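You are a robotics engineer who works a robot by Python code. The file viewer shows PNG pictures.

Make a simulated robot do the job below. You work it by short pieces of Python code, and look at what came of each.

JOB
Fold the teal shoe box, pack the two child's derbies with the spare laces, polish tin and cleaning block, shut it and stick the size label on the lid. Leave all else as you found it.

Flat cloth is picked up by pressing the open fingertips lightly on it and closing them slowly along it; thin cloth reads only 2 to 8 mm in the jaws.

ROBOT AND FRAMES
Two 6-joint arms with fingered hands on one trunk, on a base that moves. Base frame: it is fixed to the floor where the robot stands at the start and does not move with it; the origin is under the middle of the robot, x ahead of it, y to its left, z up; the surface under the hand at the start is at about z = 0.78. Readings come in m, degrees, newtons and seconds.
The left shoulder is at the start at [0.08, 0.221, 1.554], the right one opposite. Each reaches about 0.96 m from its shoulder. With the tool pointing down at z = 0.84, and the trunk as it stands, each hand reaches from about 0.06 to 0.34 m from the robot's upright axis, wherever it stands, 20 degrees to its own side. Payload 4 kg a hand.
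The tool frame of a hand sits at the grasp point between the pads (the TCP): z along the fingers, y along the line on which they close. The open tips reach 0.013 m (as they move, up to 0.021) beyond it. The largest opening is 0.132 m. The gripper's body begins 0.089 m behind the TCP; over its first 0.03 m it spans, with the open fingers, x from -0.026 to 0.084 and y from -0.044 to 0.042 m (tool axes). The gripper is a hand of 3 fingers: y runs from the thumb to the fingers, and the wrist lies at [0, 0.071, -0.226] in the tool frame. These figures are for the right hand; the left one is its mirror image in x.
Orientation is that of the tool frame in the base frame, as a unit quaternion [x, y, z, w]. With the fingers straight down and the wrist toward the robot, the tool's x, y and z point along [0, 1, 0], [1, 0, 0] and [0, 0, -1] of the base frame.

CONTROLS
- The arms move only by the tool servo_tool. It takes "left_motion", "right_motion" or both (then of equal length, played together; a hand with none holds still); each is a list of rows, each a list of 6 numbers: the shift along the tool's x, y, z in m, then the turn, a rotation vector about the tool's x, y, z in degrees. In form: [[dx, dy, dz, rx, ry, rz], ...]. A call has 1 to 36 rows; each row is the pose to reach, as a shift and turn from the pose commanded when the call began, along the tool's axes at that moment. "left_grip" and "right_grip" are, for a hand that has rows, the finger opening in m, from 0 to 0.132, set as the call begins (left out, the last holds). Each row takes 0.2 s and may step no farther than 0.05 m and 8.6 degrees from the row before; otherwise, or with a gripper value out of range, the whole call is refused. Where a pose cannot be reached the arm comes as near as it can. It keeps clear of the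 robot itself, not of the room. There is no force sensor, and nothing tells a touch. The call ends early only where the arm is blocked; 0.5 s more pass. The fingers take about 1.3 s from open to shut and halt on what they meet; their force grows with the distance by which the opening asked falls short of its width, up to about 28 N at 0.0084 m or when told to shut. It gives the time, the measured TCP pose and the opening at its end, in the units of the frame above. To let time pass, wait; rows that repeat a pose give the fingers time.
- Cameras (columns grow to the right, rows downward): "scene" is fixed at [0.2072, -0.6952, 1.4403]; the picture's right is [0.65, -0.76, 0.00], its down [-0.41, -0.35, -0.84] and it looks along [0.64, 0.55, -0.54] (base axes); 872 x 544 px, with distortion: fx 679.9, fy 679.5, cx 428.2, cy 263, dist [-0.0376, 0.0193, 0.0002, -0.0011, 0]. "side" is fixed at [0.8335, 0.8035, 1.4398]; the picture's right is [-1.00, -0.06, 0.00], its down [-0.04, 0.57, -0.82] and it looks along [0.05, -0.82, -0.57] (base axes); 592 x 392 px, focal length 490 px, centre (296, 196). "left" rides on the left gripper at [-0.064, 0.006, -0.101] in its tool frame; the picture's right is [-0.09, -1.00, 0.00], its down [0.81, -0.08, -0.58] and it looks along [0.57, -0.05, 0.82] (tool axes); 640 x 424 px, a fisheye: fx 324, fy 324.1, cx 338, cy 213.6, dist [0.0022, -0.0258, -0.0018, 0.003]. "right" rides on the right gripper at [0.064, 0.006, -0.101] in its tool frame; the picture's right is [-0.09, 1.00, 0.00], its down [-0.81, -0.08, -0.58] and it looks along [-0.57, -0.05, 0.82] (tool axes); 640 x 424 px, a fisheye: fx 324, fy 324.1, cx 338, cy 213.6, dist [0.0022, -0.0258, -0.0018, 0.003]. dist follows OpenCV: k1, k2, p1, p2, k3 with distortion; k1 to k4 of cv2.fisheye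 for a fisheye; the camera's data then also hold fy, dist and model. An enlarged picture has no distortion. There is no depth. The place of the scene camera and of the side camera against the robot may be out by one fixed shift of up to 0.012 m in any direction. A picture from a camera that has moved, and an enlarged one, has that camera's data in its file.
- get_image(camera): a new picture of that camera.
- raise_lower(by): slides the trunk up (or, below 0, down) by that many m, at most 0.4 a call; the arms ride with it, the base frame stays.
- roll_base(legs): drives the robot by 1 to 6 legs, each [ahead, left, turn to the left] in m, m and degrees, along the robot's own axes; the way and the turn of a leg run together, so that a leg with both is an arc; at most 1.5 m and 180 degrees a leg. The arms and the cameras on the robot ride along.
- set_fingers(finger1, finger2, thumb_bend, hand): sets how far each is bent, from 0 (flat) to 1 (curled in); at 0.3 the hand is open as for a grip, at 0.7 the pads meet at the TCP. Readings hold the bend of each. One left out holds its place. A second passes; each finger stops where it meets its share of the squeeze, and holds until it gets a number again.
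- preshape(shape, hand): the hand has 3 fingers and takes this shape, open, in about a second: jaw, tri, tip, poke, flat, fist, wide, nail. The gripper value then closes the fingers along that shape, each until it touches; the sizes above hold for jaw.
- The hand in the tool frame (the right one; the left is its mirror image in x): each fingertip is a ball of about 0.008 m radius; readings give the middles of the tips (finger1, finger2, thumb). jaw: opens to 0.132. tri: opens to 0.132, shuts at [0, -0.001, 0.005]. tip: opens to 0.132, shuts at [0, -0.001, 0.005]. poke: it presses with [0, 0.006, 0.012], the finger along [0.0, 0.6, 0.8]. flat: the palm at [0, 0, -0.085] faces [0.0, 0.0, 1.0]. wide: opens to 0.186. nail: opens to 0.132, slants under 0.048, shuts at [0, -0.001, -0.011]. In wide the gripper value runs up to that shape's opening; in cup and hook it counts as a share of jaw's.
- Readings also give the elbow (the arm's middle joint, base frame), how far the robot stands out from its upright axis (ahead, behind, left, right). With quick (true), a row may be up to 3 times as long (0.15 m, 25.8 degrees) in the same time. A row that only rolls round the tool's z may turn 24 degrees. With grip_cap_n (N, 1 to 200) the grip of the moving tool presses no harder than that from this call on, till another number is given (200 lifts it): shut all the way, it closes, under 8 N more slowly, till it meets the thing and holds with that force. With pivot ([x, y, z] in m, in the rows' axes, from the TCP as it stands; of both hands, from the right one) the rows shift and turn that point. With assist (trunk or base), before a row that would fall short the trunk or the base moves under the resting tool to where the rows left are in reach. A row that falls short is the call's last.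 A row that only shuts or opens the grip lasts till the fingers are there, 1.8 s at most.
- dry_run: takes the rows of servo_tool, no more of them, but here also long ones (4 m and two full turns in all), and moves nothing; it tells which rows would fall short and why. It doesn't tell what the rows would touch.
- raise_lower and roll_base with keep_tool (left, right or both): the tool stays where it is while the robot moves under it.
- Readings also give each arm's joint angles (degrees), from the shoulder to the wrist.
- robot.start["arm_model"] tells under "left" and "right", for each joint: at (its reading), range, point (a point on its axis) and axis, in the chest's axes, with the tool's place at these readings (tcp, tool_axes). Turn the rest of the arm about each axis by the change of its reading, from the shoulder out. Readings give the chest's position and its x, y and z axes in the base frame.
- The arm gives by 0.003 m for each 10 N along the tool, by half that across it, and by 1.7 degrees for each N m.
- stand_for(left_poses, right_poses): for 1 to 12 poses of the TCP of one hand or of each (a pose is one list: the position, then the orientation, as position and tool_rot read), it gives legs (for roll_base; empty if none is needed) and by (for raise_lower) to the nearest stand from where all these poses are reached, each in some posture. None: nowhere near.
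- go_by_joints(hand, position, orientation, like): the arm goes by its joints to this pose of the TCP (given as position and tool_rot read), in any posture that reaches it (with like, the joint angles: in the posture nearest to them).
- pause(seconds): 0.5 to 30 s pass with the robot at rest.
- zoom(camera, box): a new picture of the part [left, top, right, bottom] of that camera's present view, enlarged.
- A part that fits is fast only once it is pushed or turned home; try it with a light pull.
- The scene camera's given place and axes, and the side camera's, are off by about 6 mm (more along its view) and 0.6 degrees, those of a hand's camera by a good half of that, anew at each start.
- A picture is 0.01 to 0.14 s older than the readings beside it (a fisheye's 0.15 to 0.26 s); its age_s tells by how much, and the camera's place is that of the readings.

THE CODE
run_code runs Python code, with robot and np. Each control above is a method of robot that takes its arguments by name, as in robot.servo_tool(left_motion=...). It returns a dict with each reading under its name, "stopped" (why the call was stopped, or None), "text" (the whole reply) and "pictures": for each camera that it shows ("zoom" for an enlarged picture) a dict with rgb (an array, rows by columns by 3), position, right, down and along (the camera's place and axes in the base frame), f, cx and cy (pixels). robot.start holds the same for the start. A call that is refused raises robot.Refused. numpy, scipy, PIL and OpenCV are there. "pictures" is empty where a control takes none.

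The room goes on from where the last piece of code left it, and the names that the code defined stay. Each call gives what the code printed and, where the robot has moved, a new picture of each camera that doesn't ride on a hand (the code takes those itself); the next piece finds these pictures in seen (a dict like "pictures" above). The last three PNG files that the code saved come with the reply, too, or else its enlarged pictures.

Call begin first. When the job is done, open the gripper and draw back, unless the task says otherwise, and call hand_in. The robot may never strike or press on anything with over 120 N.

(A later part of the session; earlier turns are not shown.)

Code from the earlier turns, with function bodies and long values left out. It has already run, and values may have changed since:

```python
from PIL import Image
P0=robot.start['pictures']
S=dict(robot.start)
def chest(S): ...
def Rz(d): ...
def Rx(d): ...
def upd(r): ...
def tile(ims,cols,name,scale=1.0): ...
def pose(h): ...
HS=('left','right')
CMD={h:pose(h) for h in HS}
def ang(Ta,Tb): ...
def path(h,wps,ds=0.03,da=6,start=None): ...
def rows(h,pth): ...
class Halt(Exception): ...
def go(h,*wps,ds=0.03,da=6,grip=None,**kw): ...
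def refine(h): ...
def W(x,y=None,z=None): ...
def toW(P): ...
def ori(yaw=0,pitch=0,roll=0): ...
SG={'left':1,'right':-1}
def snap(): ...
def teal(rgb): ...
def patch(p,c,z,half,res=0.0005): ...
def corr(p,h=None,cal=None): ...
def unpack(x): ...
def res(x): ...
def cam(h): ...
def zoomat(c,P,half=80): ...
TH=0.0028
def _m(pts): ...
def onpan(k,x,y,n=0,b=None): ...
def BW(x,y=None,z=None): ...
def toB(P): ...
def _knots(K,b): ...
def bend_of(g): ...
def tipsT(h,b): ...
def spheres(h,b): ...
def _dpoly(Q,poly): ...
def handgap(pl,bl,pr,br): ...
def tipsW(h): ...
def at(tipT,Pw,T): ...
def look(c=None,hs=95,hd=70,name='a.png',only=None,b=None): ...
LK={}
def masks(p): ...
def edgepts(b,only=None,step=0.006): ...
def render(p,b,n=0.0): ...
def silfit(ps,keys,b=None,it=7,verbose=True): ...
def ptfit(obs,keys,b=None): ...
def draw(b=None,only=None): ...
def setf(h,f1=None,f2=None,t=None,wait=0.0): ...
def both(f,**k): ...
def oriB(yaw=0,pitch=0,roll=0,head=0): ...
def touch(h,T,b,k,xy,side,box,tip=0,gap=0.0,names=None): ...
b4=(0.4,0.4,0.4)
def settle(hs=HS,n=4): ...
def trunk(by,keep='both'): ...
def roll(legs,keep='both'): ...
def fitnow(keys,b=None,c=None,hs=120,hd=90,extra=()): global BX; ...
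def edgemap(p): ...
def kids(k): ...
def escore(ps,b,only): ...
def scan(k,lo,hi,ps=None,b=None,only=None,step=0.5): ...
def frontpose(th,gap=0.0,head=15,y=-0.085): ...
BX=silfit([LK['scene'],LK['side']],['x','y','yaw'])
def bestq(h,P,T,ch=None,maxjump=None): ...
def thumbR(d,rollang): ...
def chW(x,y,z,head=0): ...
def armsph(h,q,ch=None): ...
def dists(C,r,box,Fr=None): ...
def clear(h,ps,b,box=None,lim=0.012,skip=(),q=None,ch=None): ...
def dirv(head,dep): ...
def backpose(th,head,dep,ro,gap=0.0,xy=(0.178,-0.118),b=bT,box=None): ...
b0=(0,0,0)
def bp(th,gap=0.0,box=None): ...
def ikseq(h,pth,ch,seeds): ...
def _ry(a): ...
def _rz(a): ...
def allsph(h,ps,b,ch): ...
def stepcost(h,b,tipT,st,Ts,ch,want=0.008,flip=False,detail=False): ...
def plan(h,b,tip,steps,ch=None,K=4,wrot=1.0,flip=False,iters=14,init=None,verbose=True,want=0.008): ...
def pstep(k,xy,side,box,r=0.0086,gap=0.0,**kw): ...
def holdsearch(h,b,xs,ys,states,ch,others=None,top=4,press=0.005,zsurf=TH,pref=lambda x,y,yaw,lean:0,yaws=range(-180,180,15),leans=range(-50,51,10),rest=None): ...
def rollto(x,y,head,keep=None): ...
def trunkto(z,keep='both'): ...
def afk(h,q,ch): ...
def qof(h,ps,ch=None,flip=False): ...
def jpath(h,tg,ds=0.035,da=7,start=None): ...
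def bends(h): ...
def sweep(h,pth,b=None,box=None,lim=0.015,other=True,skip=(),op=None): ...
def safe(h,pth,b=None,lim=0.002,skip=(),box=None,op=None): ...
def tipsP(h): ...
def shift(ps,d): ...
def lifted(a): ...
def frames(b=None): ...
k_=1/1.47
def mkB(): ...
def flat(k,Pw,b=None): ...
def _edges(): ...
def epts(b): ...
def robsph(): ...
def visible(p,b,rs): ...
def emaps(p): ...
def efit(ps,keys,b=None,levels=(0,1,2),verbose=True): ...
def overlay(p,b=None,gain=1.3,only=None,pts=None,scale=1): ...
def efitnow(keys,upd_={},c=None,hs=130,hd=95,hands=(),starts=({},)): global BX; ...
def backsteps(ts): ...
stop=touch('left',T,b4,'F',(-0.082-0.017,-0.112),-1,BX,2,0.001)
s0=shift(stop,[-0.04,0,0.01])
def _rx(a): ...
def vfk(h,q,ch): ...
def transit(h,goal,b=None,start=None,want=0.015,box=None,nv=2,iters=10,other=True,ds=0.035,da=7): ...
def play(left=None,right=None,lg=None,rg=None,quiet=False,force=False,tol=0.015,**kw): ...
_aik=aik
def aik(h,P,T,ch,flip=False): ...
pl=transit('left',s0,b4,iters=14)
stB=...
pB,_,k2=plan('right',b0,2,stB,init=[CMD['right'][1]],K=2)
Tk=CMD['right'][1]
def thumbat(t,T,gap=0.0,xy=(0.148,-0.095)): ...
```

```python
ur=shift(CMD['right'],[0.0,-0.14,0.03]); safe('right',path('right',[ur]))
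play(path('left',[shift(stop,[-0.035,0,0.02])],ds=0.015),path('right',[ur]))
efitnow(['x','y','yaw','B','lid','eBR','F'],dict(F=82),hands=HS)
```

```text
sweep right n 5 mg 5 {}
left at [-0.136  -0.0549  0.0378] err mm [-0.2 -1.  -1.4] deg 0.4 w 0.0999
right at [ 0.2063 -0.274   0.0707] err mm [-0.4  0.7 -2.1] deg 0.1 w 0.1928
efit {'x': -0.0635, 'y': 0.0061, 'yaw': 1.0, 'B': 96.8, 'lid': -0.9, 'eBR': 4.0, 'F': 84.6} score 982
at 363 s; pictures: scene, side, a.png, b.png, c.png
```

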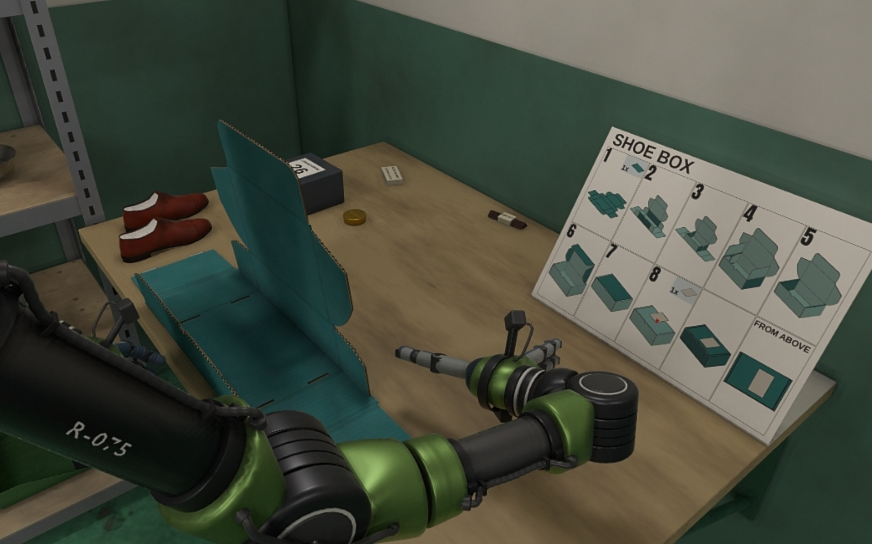

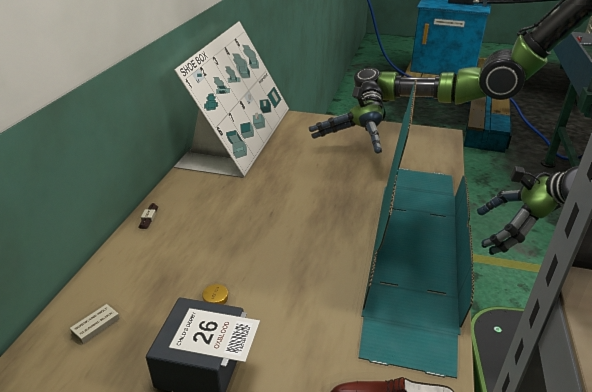

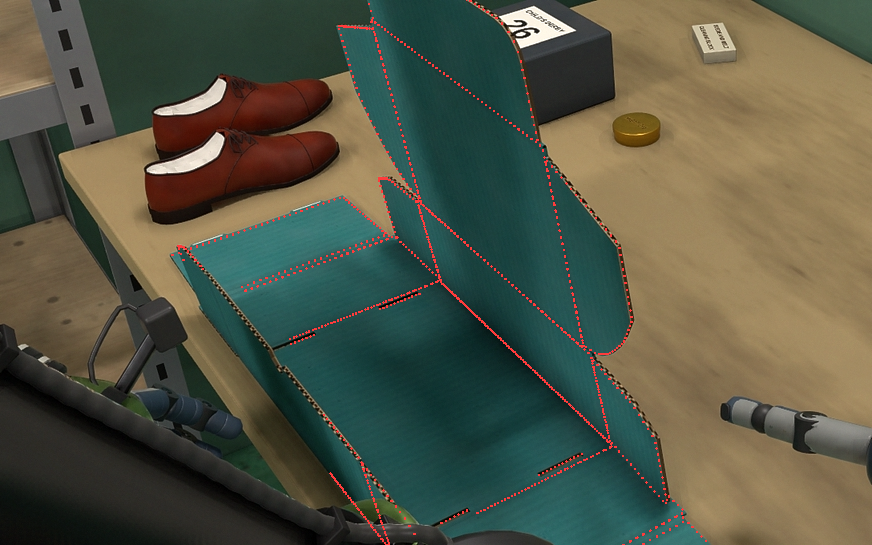

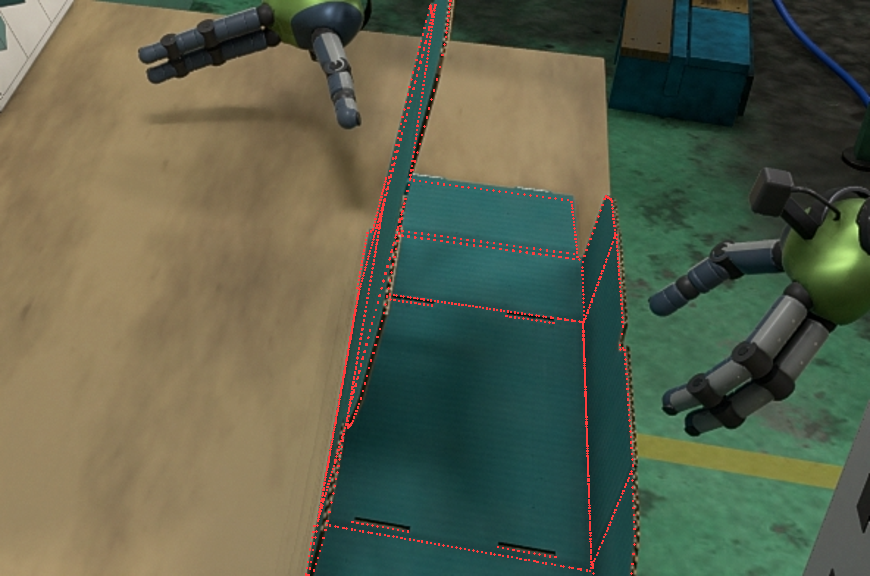

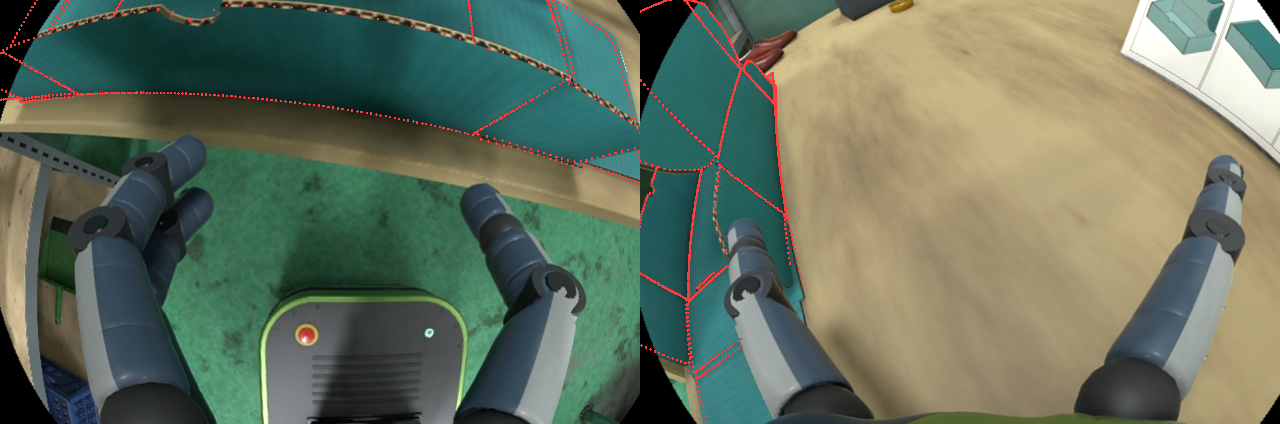

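```python
pr=transit('right',(W(-0.07,-0.48,0.13),Rz(8)@ori(-90,35)),b0); safe('right',pr); play(right=pr)
upd(robot.preshape(shape='jaw',hand='right'))
rollto(-0.68,0.005,0.5); trunkto(0.6,None)
print(toW(pose('left')[0]),toW(pose('right')[0]),S['left_joint angles'],S['right_joint angles'])
def hold_states(**k): return [dict(BX,**k)]
HL=holdsearch('left',b4,[-0.02,-0.01,0.0],[0.04,0.05],[dict(BX,B=97),dict(BX,B=90,eFR=138,eBR=138)],chest(S),pref=lambda x,y,yaw,lean:(lean/40)**2*0.5,yaws=range(60,150,10))
```

```text
sweep right n 13 mg 1 {}
right at [-0.0144 -0.4869  0.1325] err mm [ 0.2 -1.   2.5] deg 0.1 w 0.1927
roll None [-0.6816  0.0037  0.5399] [0.0306, 0.1389, -10.4]
trunk None [-0.682   0.0029  0.5992]
[-0.3351  0.1163  0.0987] [-0.2576 -0.3261  0.1913] [-16.0, -41.2, 0.0, 132.9, 41.0, -50.6, 73.0] [41.3, -10.0, 0.0, 132.6, 58.4, -114.9, 65.5]
0.00 -0.01 0.04 (140, 0) [-16.  19.  74.  18. -57. 152.] {'F': (8, 'f2.2')}
0.00 -0.01 0.05 (140, 0) [-15.  18.  75.  19. -57. 150.] {'F': (8, 'f2.2')}
0.03 -0.02 0.04 (70, -10) [-12.  22.  68.  41. -88.  78.] {}
0.03 -0.02 0.04 (80, -10) [-12.  20.  71.  40. -82.  87.] {}
at 371 s; pictures: scene, side
```

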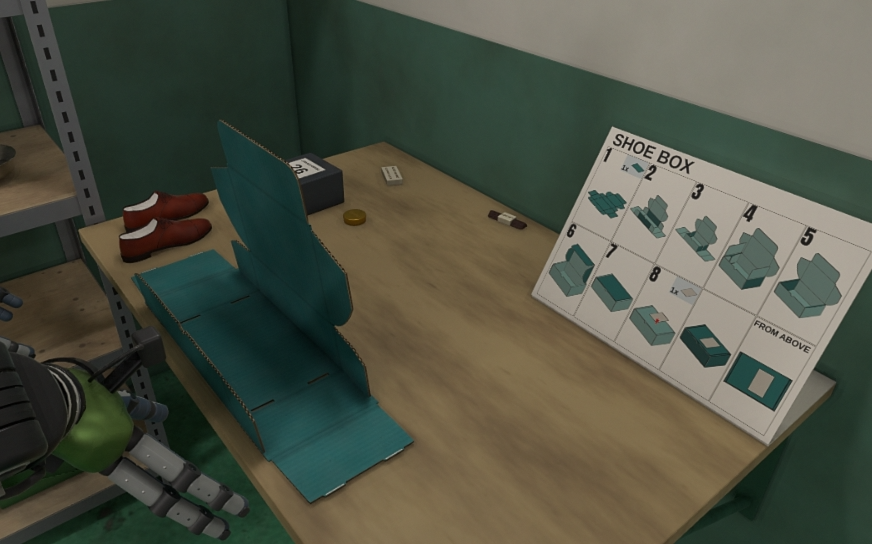

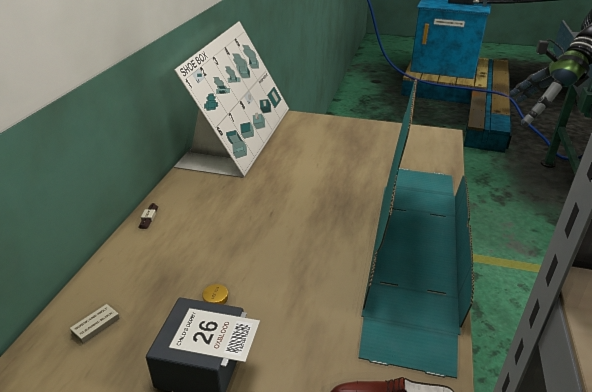

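```python
def holdpose(h,x,y,yaw=90,pitch=8,b=b4,press=0.005):
    T=oriB(SG[h]*yaw,pitch); tt=tipsT(h,b)@T.T; lo=np.sort(tt[:,2])[:2].mean()
    P=BW(x,y,TH+0.008-press); P[2]-=lo; return (P,T)
def gohold(h,hp,grip=0.1,b=b4,up=0.035):
    u=shift(hp,[0,0,up]); uu=shift(hp,[-0.012,0,0.115])
    p=transit(h,uu,b); p+=path(h,[u],start=uu,ds=0.02); safe(h,p,b); play(**{h:p,h[0]+'g':grip}); settle(h,2); go(h,hp,ds=0.008)
def unhold(h):
    go(h,shift(CMD[h],[0,0,0.03]),ds=0.012,quiet=True); p=path(h,[shift(CMD[h],[-0.012,0,0.085])]); safe(h,p); play(**{h:p})
def oth(h):
    o='left' if h=='right' else 'right'; return allsph(o,CMD[o],bends(o),chest(S))
hp=holdpose('left',-0.022,0.045); print(clear('left',hp,b4,lim=0.02))
gohold('left',hp)
o=oth('right')
st=[pstep('B',(0.152,-0.09),1,dict(BX,B=t),on=('B',),other=o,tag=t) for t in (108,97,90,83,76,70)]; st[0]['box']=BX
pP,_,kP=plan('right',b0,2,st,K=2)
```

```text
{'table': (-4, 'f2.3tip'), 'base': (-7, 'f2.3tip'), 'F': (20, 'clip'), 'lid': (16, 'cam'), 'oL': (16, 'f2.3')}
sweep left n 21 mg 16 {'F': (5, 'f2.3tip', 13), 'lid': (12, 'cam', 20)}
left at [-0.0219  0.0446  0.0459] err mm [ 0.1 -0.4 -0.2] deg 0.2 w 0.0999
settle {'left': [0.7, -1.3, 0.7]}
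left at [-0.0222  0.0456  0.0174] err mm [-0.2  0.6  6.3] deg 0.8 w 0.0992
plan cost 0.11
  108 z [ 0.08  0.61 -0.79] y [-0.94  0.31  0.15] [  -7    6   95   12  -57 -141] mg 29 {}
  70 z [ 0.07  0.62 -0.78] y [-0.94  0.31  0.16] [  -6   13   86   14  -56 -142] mg 30 {'F': (8, 'f1.3tip'), 'B': (0, 'th.3tip'), 'lid': (7, 'th.3tip')}
at 379 s; pictures: scene, side
```

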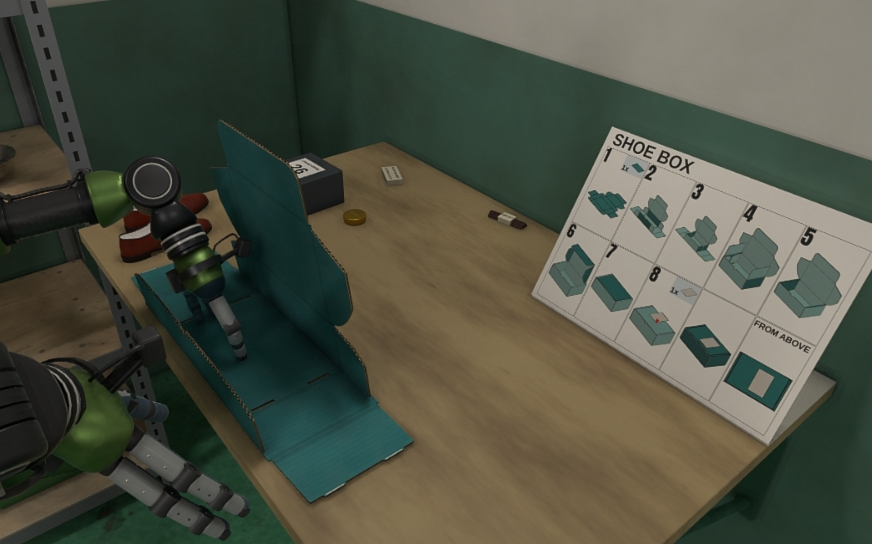

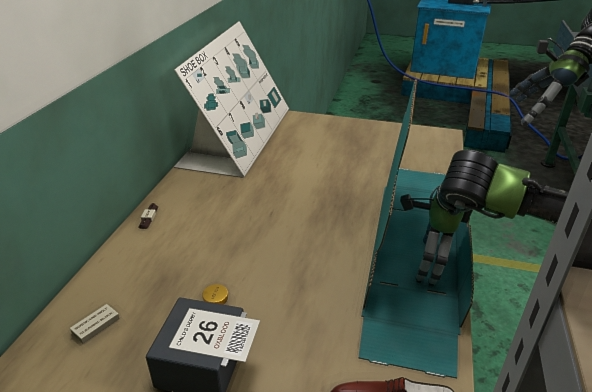

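```python
_stepcost=stepcost
def stepcost(h,b,tipT,st,Ts,ch,want=0.008,flip=False,detail=False):
    if 'qref' in st:
        st=dict(st); qr=st.pop('qref'); tp=st.get('tipT',tipT); f0=st.get('fn')
        def fn(Ts_):
            q=aik(h,st['p']-Ts_@tp,Ts_,ch,flip)[0]; return (((q-qr)*[1,1,0,.5,1,1,1]/150)**2).sum(1)+(f0(Ts_) if f0 else 0)
        st['fn']=fn
    return _stepcost(h,b,tipT,st,Ts,ch,want,flip,detail)
qn=np.array([5,10,0,85,50,-75,50.])
for s in st: s['qref']=qn
pP,_,kP=plan('right',b0,2,st,K=2)
def earsteps(k,ts,box,o,r=0.066,zz=0.03,qref=qn):
    s=1 if k[2]=='L' else -1; f=1 if k[1]=='B' else -1
    return [pstep(k,(f*(0.082+zz),s*(0.125+r)),-1,dict(box,**{k:t}),on=(k,),other=o,tag=t,qref=qref) for t in ts]
B2=dict(BX,B=88)
for bb,tp in((b0,2),((.4,.4,0),0),((.4,.4,0),1)):
    print(bb,tp,'back'); plan('right',bb,tp,earsteps('eBR',range(0,139,8),B2,o,zz=0.04),K=4)
    print('front'); plan('right',bb,tp,earsteps('eFR',range(0,139,8),dict(B2,eBR=95),o,zz=0.04),K=4)
```

```text
plan cost 0.12
  108 z [ 0.8  -0.06 -0.6 ] y [-0.06 -1.    0.02] [  5   6  84  54 -53  48] mg 39 {}
  70 z [ 0.8  -0.05 -0.6 ] y [-0.04 -1.    0.03] [  5  14  75  54 -54  47] mg 53 {'B': (0, 'th.3tip'), 'lid': (7, 'th.3tip')}
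(0, 0, 0) 2 back
plan cost 0.69
  0 z [ 0.63  0.14 -0.77] y [ 0.53 -0.79  0.29] [ 13  44  34  40 -81  17] mg 12 {'eBR': (-3, 'th.3')}
  48 z [ 0.65  0.13 -0.75] y [ 0.51 -0.8   0.3 ] [ 13  29  61  40 -89  25] mg 26 {'eBR': (0, 'th.3tip')}
  88 z [ 0.69  0.1  -0.72] y [ 0.47 -0.81  0.35] [  9  20  75  39 -87  30] mg 28 {'eBR': (0, 'th.3tip')}
  136 z [ 0.71  0.1  -0.7 ] y [ 0.46 -0.82  0.34] [  4  20  75  39 -81  33] mg 34 {'eBR': (0, 'th.3tip')}
front
plan cost 0.05
  0 z [ 0.63  0.02 -0.78] y [ 0.12 -0.99  0.07] [ 24  -2  96  50 -88  44] mg 27 {'eFR': (0, 'th.3tip')}
  48 z [ 0.63  0.02 -0.78] y [ 0.12 -0.99  0.07] [ 20   5  89  49 -84  47] mg 31 {'eFR': (0, 'th.3tip')}
  88 z [ 0.63  0.02 -0.78] y [ 0.12 -0.99  0.07] [ 14   7  88  48 -79  51] mg 36 {'eFR': (0, 'th.3tip')}
  136 z [ 0.63  0.02 -0.78] y [ 0.12 -0.99  0.07] [  7   3  92  46 -75  56] mg 34 {'eFR': (0, 'th.3tip')}
(0.4, 0.4, 0) 0 back
plan cost 1.90
  0 z [ 0.26  0.64 -0.73] y [ 0.05 -0.76 -0.65] [ 13  39  33  81 -91  59] mg 11 {'eBR': (-4, 'f1.2')}
  48 z [ 0.23  0.66 -0.72] y [-0.02 -0.73 -0.68] [ 13  26  56  83 -91  73] mg 24 {'eBR': (-1, 'f2.3tip')}
  88 z [ 0.25  0.68 -0.69] y [ 0.04 -0.72 -0.69] [ 10  20  64  85 -90  73] mg 25 {'eBR': (0, 'f1.3tip')}
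  136 z [ 0.27  0.75 -0.61] y [ 0.05 -0.64 -0.77] [  5  21  59  92 -86  67] mg 29 {'eBR': (0, 'f1.3tip'), 'other': (8, 'th.3tip')}
front
plan cost 1.11
  0 z [ 0.67  0.52 -0.52] y [ 0.71 -0.65  0.27] [  20   -8   93   53 -100   -5] mg 15 {'eFR': (0, 'f1.3tip')}
  48 z [ 0.65  0.57 -0.5 ] y [ 0.74 -0.62  0.26] [ 17   0  84  55 -99  -5] mg 16 {'eFR': (0, 'f1.3tip')}
  88 z [ 0.6   0.67 -0.45] y [ 0.8  -0.54  0.26] [  13    5   76   57 -100  -10] mg 15 {'eFR': (0, 'f1.3tip')}
  136 z [ 0.49  0.8  -0.35] y [ 0.87 -0.41  0.28] [   9    8   68   59 -102  -21] mg 13 {'F': (7, 'f1.1'), 'eFR': (0, 'f1.3tip')}
(0.4, 0.4, 0) 1 back
plan cost 2.14
  0 z [ 0.39  0.65 -0.66] y [ 0.29 -0.76 -0.58] [ 13  39  32  81 -94  42] mg 10 {'eBR': (-5, 'f2.3')}
  48 z [ 0.46  0.63 -0.62] y [ 0.2  -0.76 -0.62] [ 13  21  61  86 -90  54] mg 25 {'eBR': (0, 'f2.3tip')}
  88 z [ 0.62  0.55 -0.56] y [ 0.07 -0.75 -0.66] [  8   9  76  91 -73  55] mg 42 {'eBR': (0, 'f2.3tip')}
  136 z [ 0.77  0.43 -0.47] y [-0.05 -0.69 -0.72] [ -2   5  77 104 -51  45] mg 32 {'eBR': (-1, 'f1.3tip')}
front
plan cost 1.22
  0 z [ 0.58  0.46 -0.67] y [-0.5  -0.45 -0.74] [ 17  -8  97  87 -56  90] mg 20 {'eFR': (-1, 'f1.3tip')}
  48 z [ 0.55  0.49 -0.67] y [-0.52 -0.42 -0.74] [ 13   1  89  87 -54  93] mg 32 {'eFR': (0, 'f2.3tip')}
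  88 z [ 0.53  0.53 -0.66] y [-0.54 -0.39 -0.74] [  8   4  85  88 -50  95] mg 37 {'eFR': (0, 'f2.3tip')}
  136 z [ 0.47  0.57 -0.67] y [-0.62 -0.33 -0.71] [  2   4  86  85 -43 104] mg 31 {'eFR': (0, 'f2.3tip')}
at 379 s; pictures: none, as the robot has not moved
```

```python
setf('right',0,0,0,wait=0.5)
pr=transit('right',pP[0],b0); safe('right',pr,b0); play(right=pr); settle('right',2)
play(right=path('right',pP[1:5],ds=0.006)); play(right=path('right',pP[3::-1],ds=0.006))
efitnow(['x','y','yaw','B','lid','F'],dict(B=92))
```

```text
sweep right n 11 mg 6 {'B': (13, 'th.3tip', 10)}
right at [ 0.0569 -0.195   0.0589] err mm [ 0.3 -0.2  0.5] deg 0.5 w 0.193
settle {'right': [0.3, 0.2, -0.2]}
right at [ 0.0977 -0.1957  0.0665] err mm [ 1.3 -1.   0.6] deg 0.2 w 0.1985
right at [ 0.0563 -0.1954  0.0596] err mm [-0.3 -0.7  1.2] deg 0.4 w 0.1934
efit {'x': -0.0633, 'y': 0.0056, 'yaw': 1.0, 'B': 83.3, 'lid': -1.2, 'F': 84.8} score 485
at 391 s; pictures: scene, side, a.png, b.png
```

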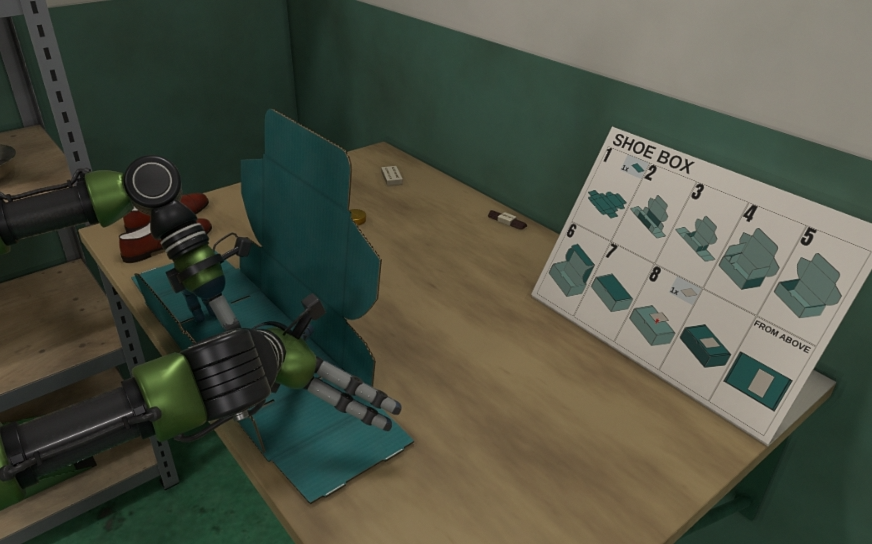

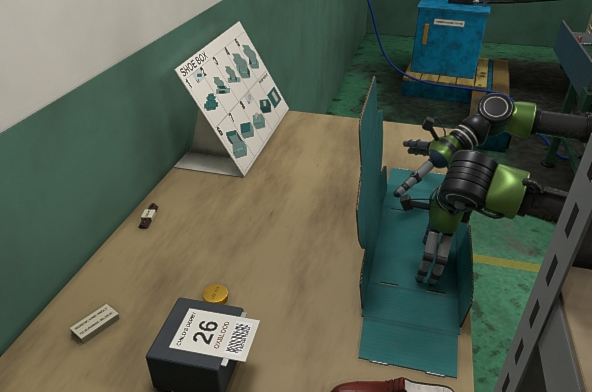

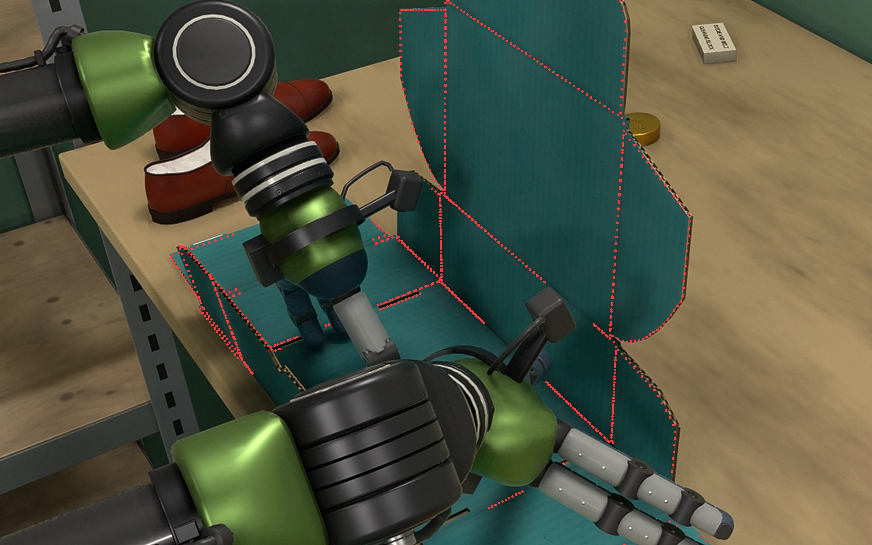

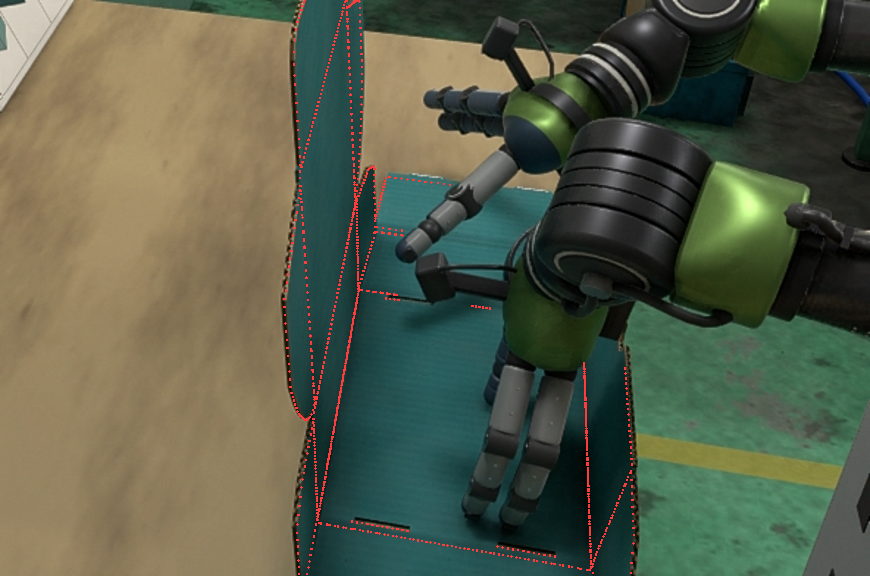

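```python
def earsteps(k,ts,box,o,r=0.062,zz=0.036,qref=qn,gap=0.0):
    s=1 if k[2]=='L' else -1; f=1 if k[1]=='B' else -1
    return [pstep(k,(f*(0.082+zz),s*(0.125+r)),-1,dict(box,**{k:t}),gap=gap,on=(k,),other=o,tag=t,qref=qref) for t in ts]
roll([[0.04,0,0]])
o=oth('right'); Bm=dict(BX,B=88,lid=0)
st=earsteps('eBR',[3],BX,o,gap=0.010)+earsteps('eBR',range(4,137,6),Bm,o)
pE,_,kE=plan('right',b0,2,st,K=4,wrot=0.4,iters=18)
a0=shift(pE[0],[0.0,-0.04,0.0])
pr=transit('right',a0,b0); pr+=path('right',[pE[0]],start=a0,ds=0.012); sweep('right',pr,b0)
```

```text
roll None [-0.6412  0.0018  0.6004] [0.0718, 0.1325, -10.8]
plan cost 0.36
  3 z [ 0.35  0.01 -0.94] y [ 0.39 -0.91  0.13] [ 13  44  35  36 -88  42] mg 13 {'eBR': (8, 'th.2')}
  46 z [ 0.38  0.06 -0.92] y [ 0.3  -0.95  0.07] [ 15  26  65  41 -94  50] mg 21 {'eBR': (0, 'th.3tip')}
  88 z [ 0.46  0.07 -0.89] y [ 0.2  -0.98  0.02] [ 13  15  78  46 -89  56] mg 26 {'eBR': (0, 'th.3tip')}
  136 z [ 0.54  0.07 -0.84] y [ 0.11 -0.99 -0.01] [  8  10  82  49 -77  59] mg 38 {'eBR': (0, 'th.3tip')}
sweep right n 19 mg 5 {'eBR': (9, 'th.2', 18)}
at 393 s; pictures: scene, side
```

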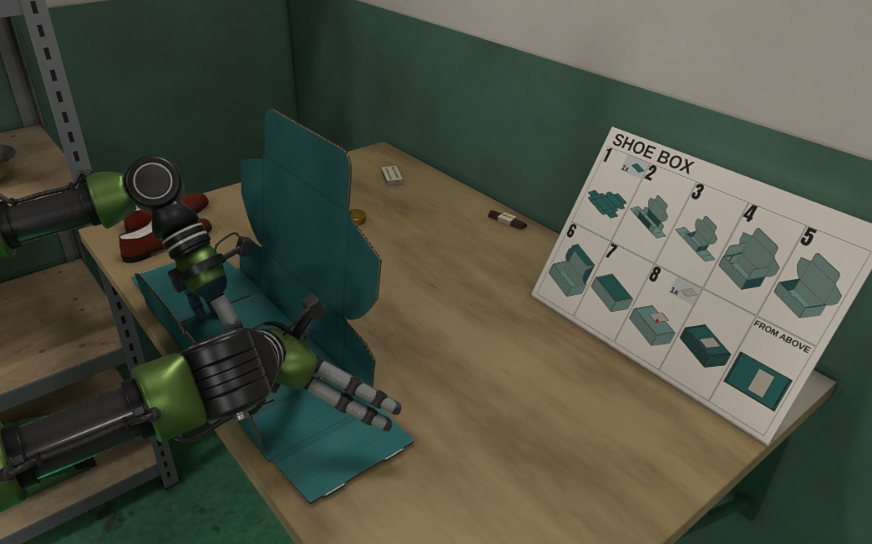

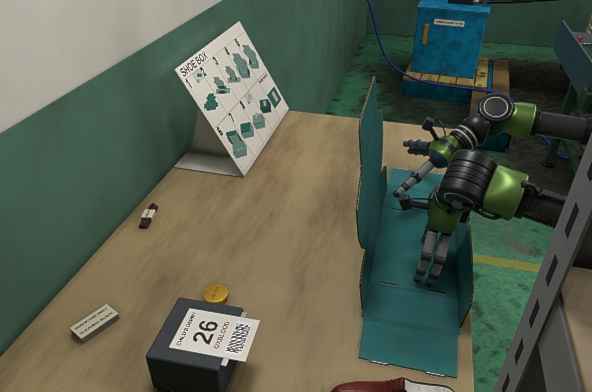

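```python
play(right=pr); play(right=path('right',pE[1:-1],ds=0.01))
efitnow(['x','y','yaw','B','eBR'],dict(eBR=126,B=87),hands=('right',))
overlay(LK['right']).save('c.png'); c_=Image.open('c.png').copy()
play(right=path('right',pE[-3:11:-1],ds=0.012))
efitnow(['x','y','yaw','B','eBR'],dict(),hands=('right',),starts=(dict(eBR=80),dict(eBR=92),dict(eBR=104)))
tile([c_,overlay(LK['right'])],2,'c.png')
```

```text
right at [ 0.1494 -0.2836  0.0355] err mm [ 0.5 -1.2  0.4] deg 0.3 w 0.1934
right at [ 0.0491 -0.195   0.026 ] err mm [-0.4  0.   0. ] deg 0.8 w 0.1931
efit {'x': -0.0593, 'y': -0.0004, 'yaw': -1.6, 'B': 97.0, 'eBR': 118.1} score 329
right at [ 0.0678 -0.2474  0.0325] err mm [ 0.7 -0.8  2.5] deg 0.3 w 0.1931
efit {'x': -0.0587, 'y': 0.0001, 'yaw': -1.5, 'B': 97.0, 'eBR': 73.2} [332, 331, 331]
at 406 s; pictures: scene, side, a.png, b.png, c.png
```

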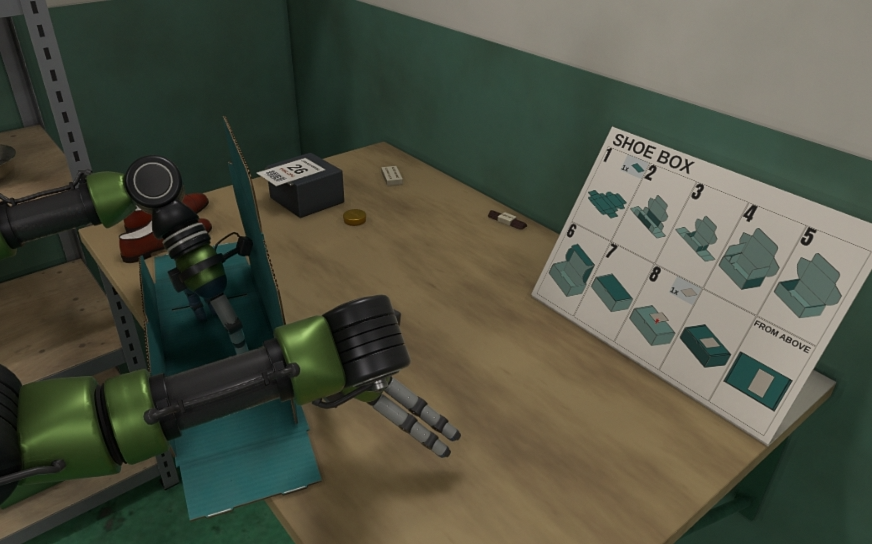

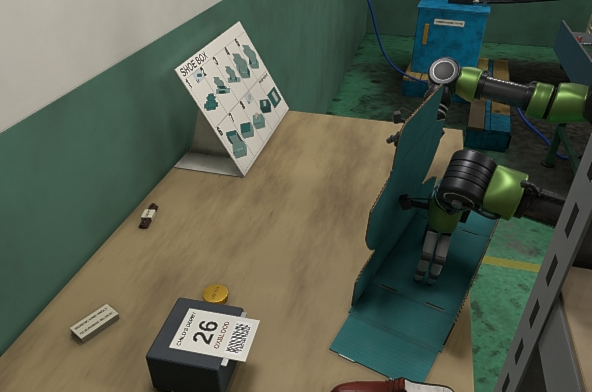

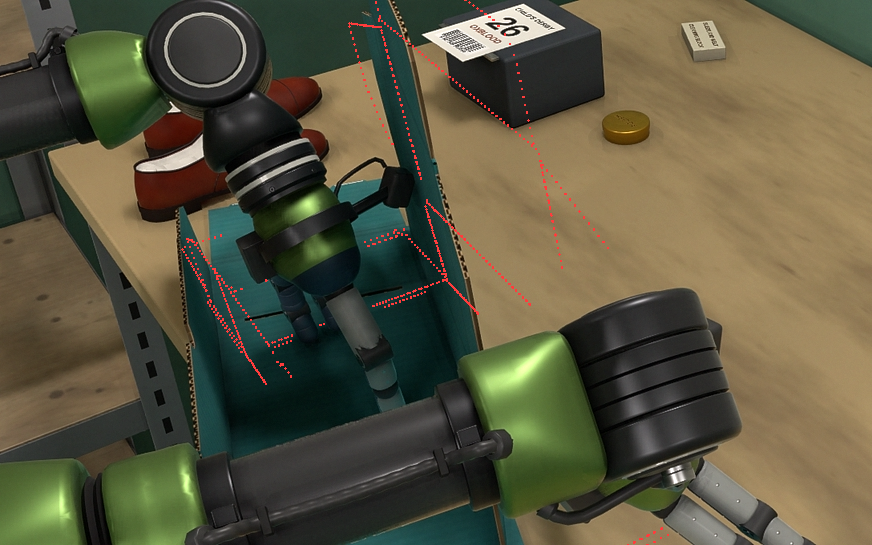

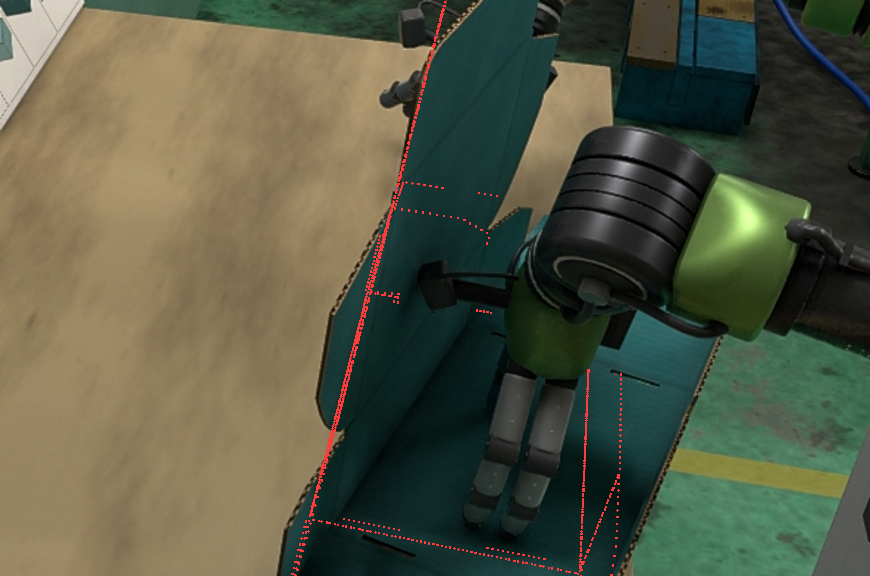

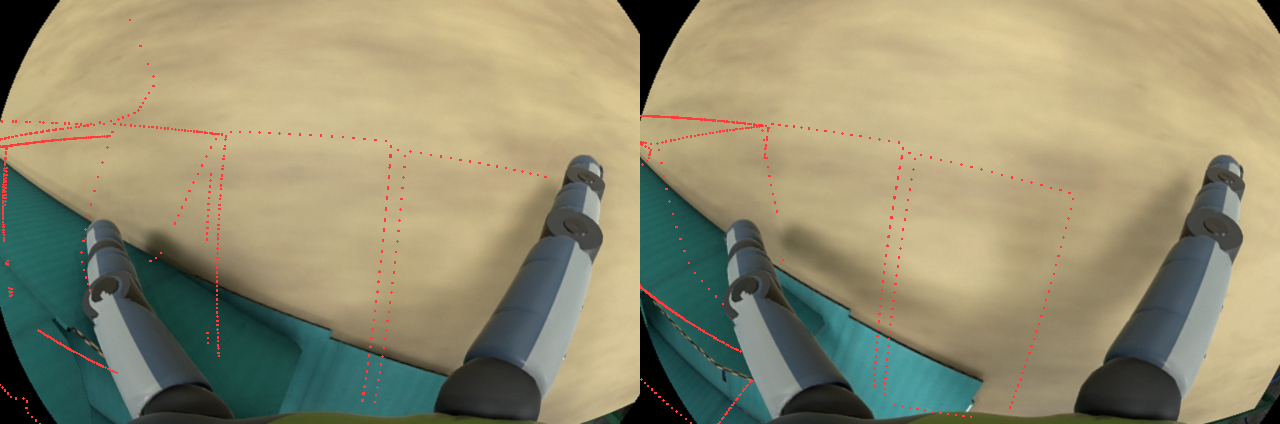

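```python
s_,d_=LK['scene'],LK['side']
b=ptfit([(d_,(389*k_,546*k_),'base',(44,121.5)),(d_,(634*k_,378*k_),'base',(-44,-121.5)),(s_,(383,291),'base',(44,121.5)),(s_,(263,317),'base',(-44,121.5))],['x','y','yaw'],dict(BX,B=86,eBR=10,yaw=-20))
BX=b; efitnow(['x','y','yaw','B','eBR','F','lid'],dict(),hands=('right',))
d=np.abs(seen['scene']['rgb'].astype(int)-P0['scene']['rgb'].astype(int))[180:270,110:220]
tile([Image.fromarray(P0['scene']['rgb'][180:270,110:220]),Image.fromarray(seen['scene']['rgb'][180:270,110:220]),Image.fromarray(np.clip(d*3,0,255).astype(np.uint8))],3,'c.png',4)
print(toB(tipsP('left')),onpan('iL',-0.076,0.2995),onpan('iL',0.076,0.2995))
```

```text
{'x': -0.0986, 'y': 0.0341, 'yaw': -15.5367} res px [-1.   1.9 -0.4  1.7 -2.2  2.8  2.8  1.3]
efit {'x': -0.0988, 'y': 0.0329, 'yaw': -16.0, 'B': 94.2, 'eBR': 7.7, 'F': 84.5, 'lid': -1.6} score 516
[[ 0.0064  0.0813  0.0144]
 [-0.0178  0.0764  0.0119]
 [ 0.0288 -0.033   0.0136]] [-0.0894  0.3417  0.0014] [0.0567 0.2998 0.0014]
at 406 s; pictures: a.png, b.png, c.png
```

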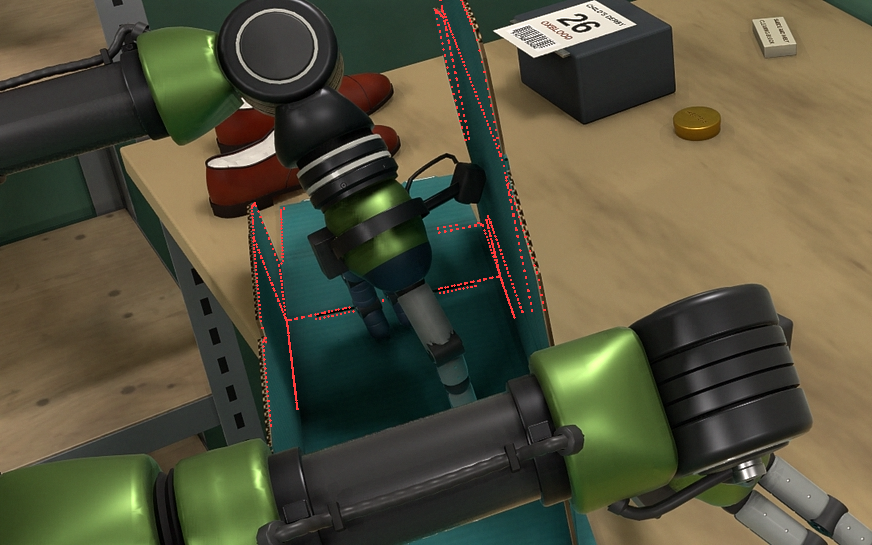

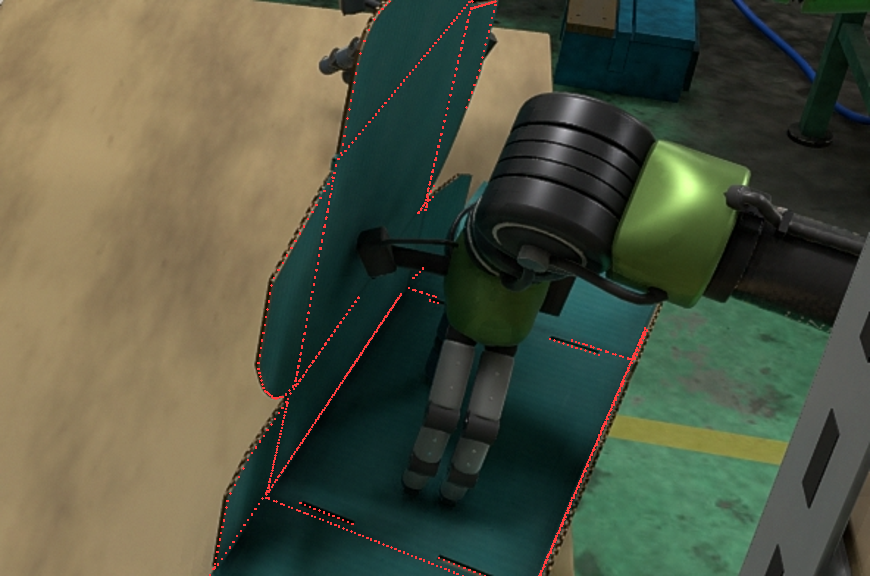

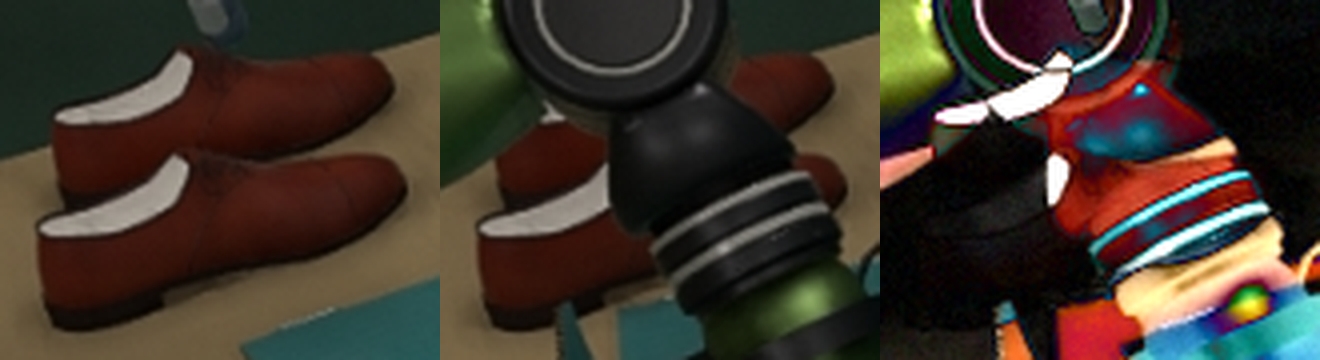

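```python
ur=shift(CMD['right'],[0.02,-0.13,0.06]); pr=path('right',[shift(CMD['right'],[0.015,-0.01,0.0]),ur]); safe('right',pr,b0); play(right=pr)
pr=transit('right',(W(-0.1,-0.42,0.15),ori(-80,35)),b0); safe('right',pr,b0); play(right=pr)
b15=(.15,.15,.15)
go('left',shift(CMD['left'],[0,0,0.02]),ds=0.01)
hp=holdpose('left',-0.02,0.0,90,0,b15,0.004); u=shift(hp,[0,0,0.035])
p=path('left',[u]); sweep('left',p,b4,skip=('base','table')); print(clear('left',u,b15,lim=0.02))
play(p); setf('left',.15,.15,.15); settle('left',2); go('left',hp,ds=0.008); print(toB(tipsP('left')))
def dragto(h,x,y,yaw,gain=1.0,ds=0.006):
    c=W(BX['x'],BX['y'],0); d=(W(x,y,0)-c)*gain; dy=(yaw-BX['yaw'])*gain; P,T=CMD[h]; n=int(max(np.linalg.norm(d)/ds,abs(dy)/2,2))
    play(**{h:[(c+d*t+Rz(dy*t)@(P-c),Rz(dy*t)@T) for t in np.linspace(0,1,n+1)[1:]]}); return dict(x=x,y=y,yaw=yaw)
g=dragto('left',-0.10,-0.01,0)
look(); BX=silfit([LK['scene'],LK['side']],['x','y','yaw'],dict(BX,x=-0.1,y=0.0,yaw=-4)); efitnow(['x','y','yaw','B','F'])
```

```text
sweep right n 6 mg 7 {}
right at [ 0.1963 -0.3728  0.0922] err mm [ 2.8 -0.4  2.2] deg 0.2 w 0.1931
sweep right n 8 mg 2 {}
right at [ 0.1239 -0.4361  0.1509] err mm [ 0.2 -0.5  0.9] deg 0.2 w 0.1931
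left at [0.0108 0.0223 0.0375] err mm [ 0.1 -0.3  0. ] deg 0.1 w 0.1004
sweep left n 4 mg 17 {'lid': (-5, 'cam', 0)}
{'lid': (4, 'cam')}
left at [-0.0188  0.0002  0.0364] err mm [ 1.2 -0.1 -1.4] deg 0.0 w 0.1004
settle {'left': [0.6, 0.4, -1.2]}
left at [-0.0197  0.0005  0.0075] err mm [0.5 0.4 4.7] deg 0.2 w 0.1662
[[-0.0073  0.0905  0.0106]
 [-0.0316  0.0895  0.0106]
 [-0.0196 -0.0895  0.0109]]
left at [-0.0069 -0.0473  0.0064] err mm [ 1.5 -0.7  3.6] deg 0.6 w 0.1662
fit {'x': -0.093, 'y': 0.0009, 'yaw': -6.375} cost 7171
efit {'x': -0.0995, 'y': 0.0029, 'yaw': -7.2, 'B': 90.7, 'F': 83.9} score 450
at 421 s; pictures: scene, side, a.png, b.png
```

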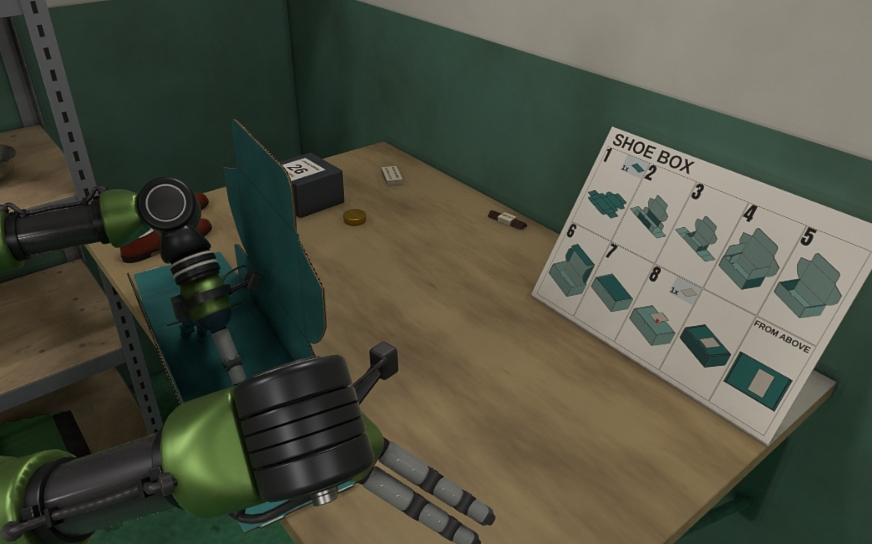

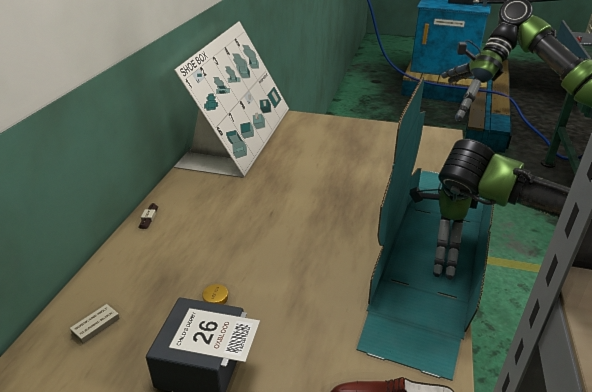

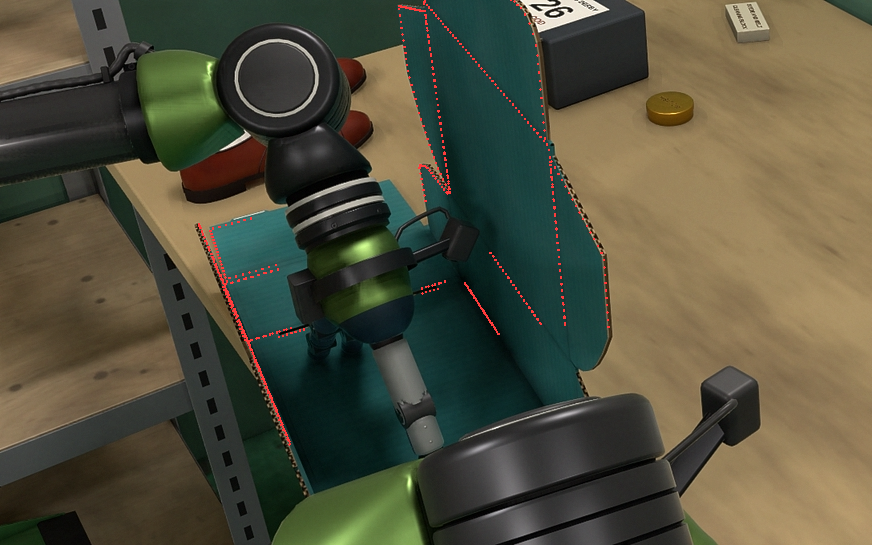

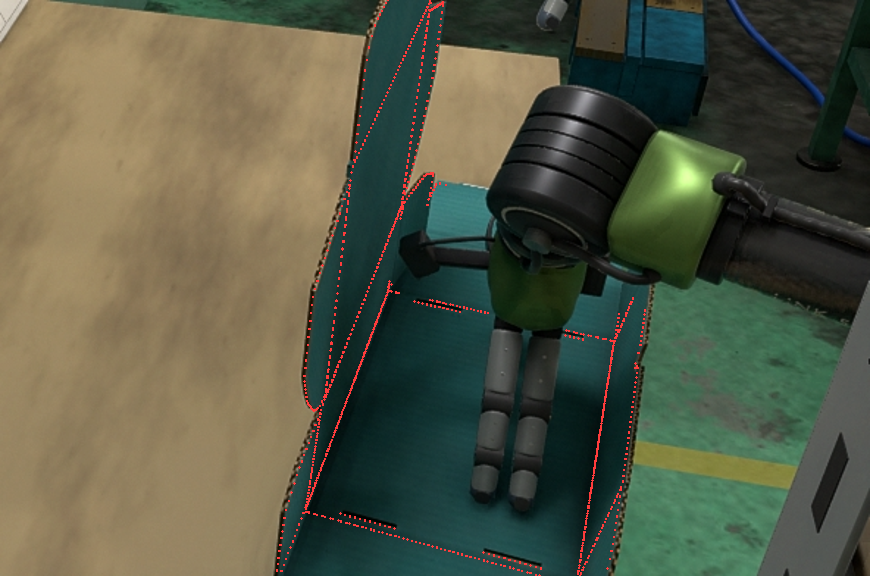

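```python
def rehold(h,x,y,b,press=0.004):
    hp=holdpose(h,x,y,90,0,b,press); go(h,shift(CMD[h],[0,0,0.022]),ds=0.011,quiet=True); go(h,shift(hp,[0,0,0.022]),quiet=True); go(h,hp,ds=0.008,quiet=True)
rehold('left',-0.028,0.0,b15)
g=dragto('left',-0.104,-0.012,0,1.6)
efitnow(['x','y','yaw','B','F'],g,starts=({},dict(yaw=-3),dict(yaw=2)))
print(toB(tipsP('left')))
```

```text
left at [-0.0307 -0.0303  0.0062] err mm [ 0.9 -0.3  3.4] deg 0.7 w 0.1649
efit {'x': -0.101, 'y': -0.0115, 'yaw': -3.3, 'B': 89.7, 'F': 83.4} [445, 445, 447]
[[-0.0323  0.0782  0.0098]
 [-0.0552  0.08    0.0122]
 [-0.021  -0.1025  0.0098]]
at 426 s; pictures: scene, side, a.png, b.png
```

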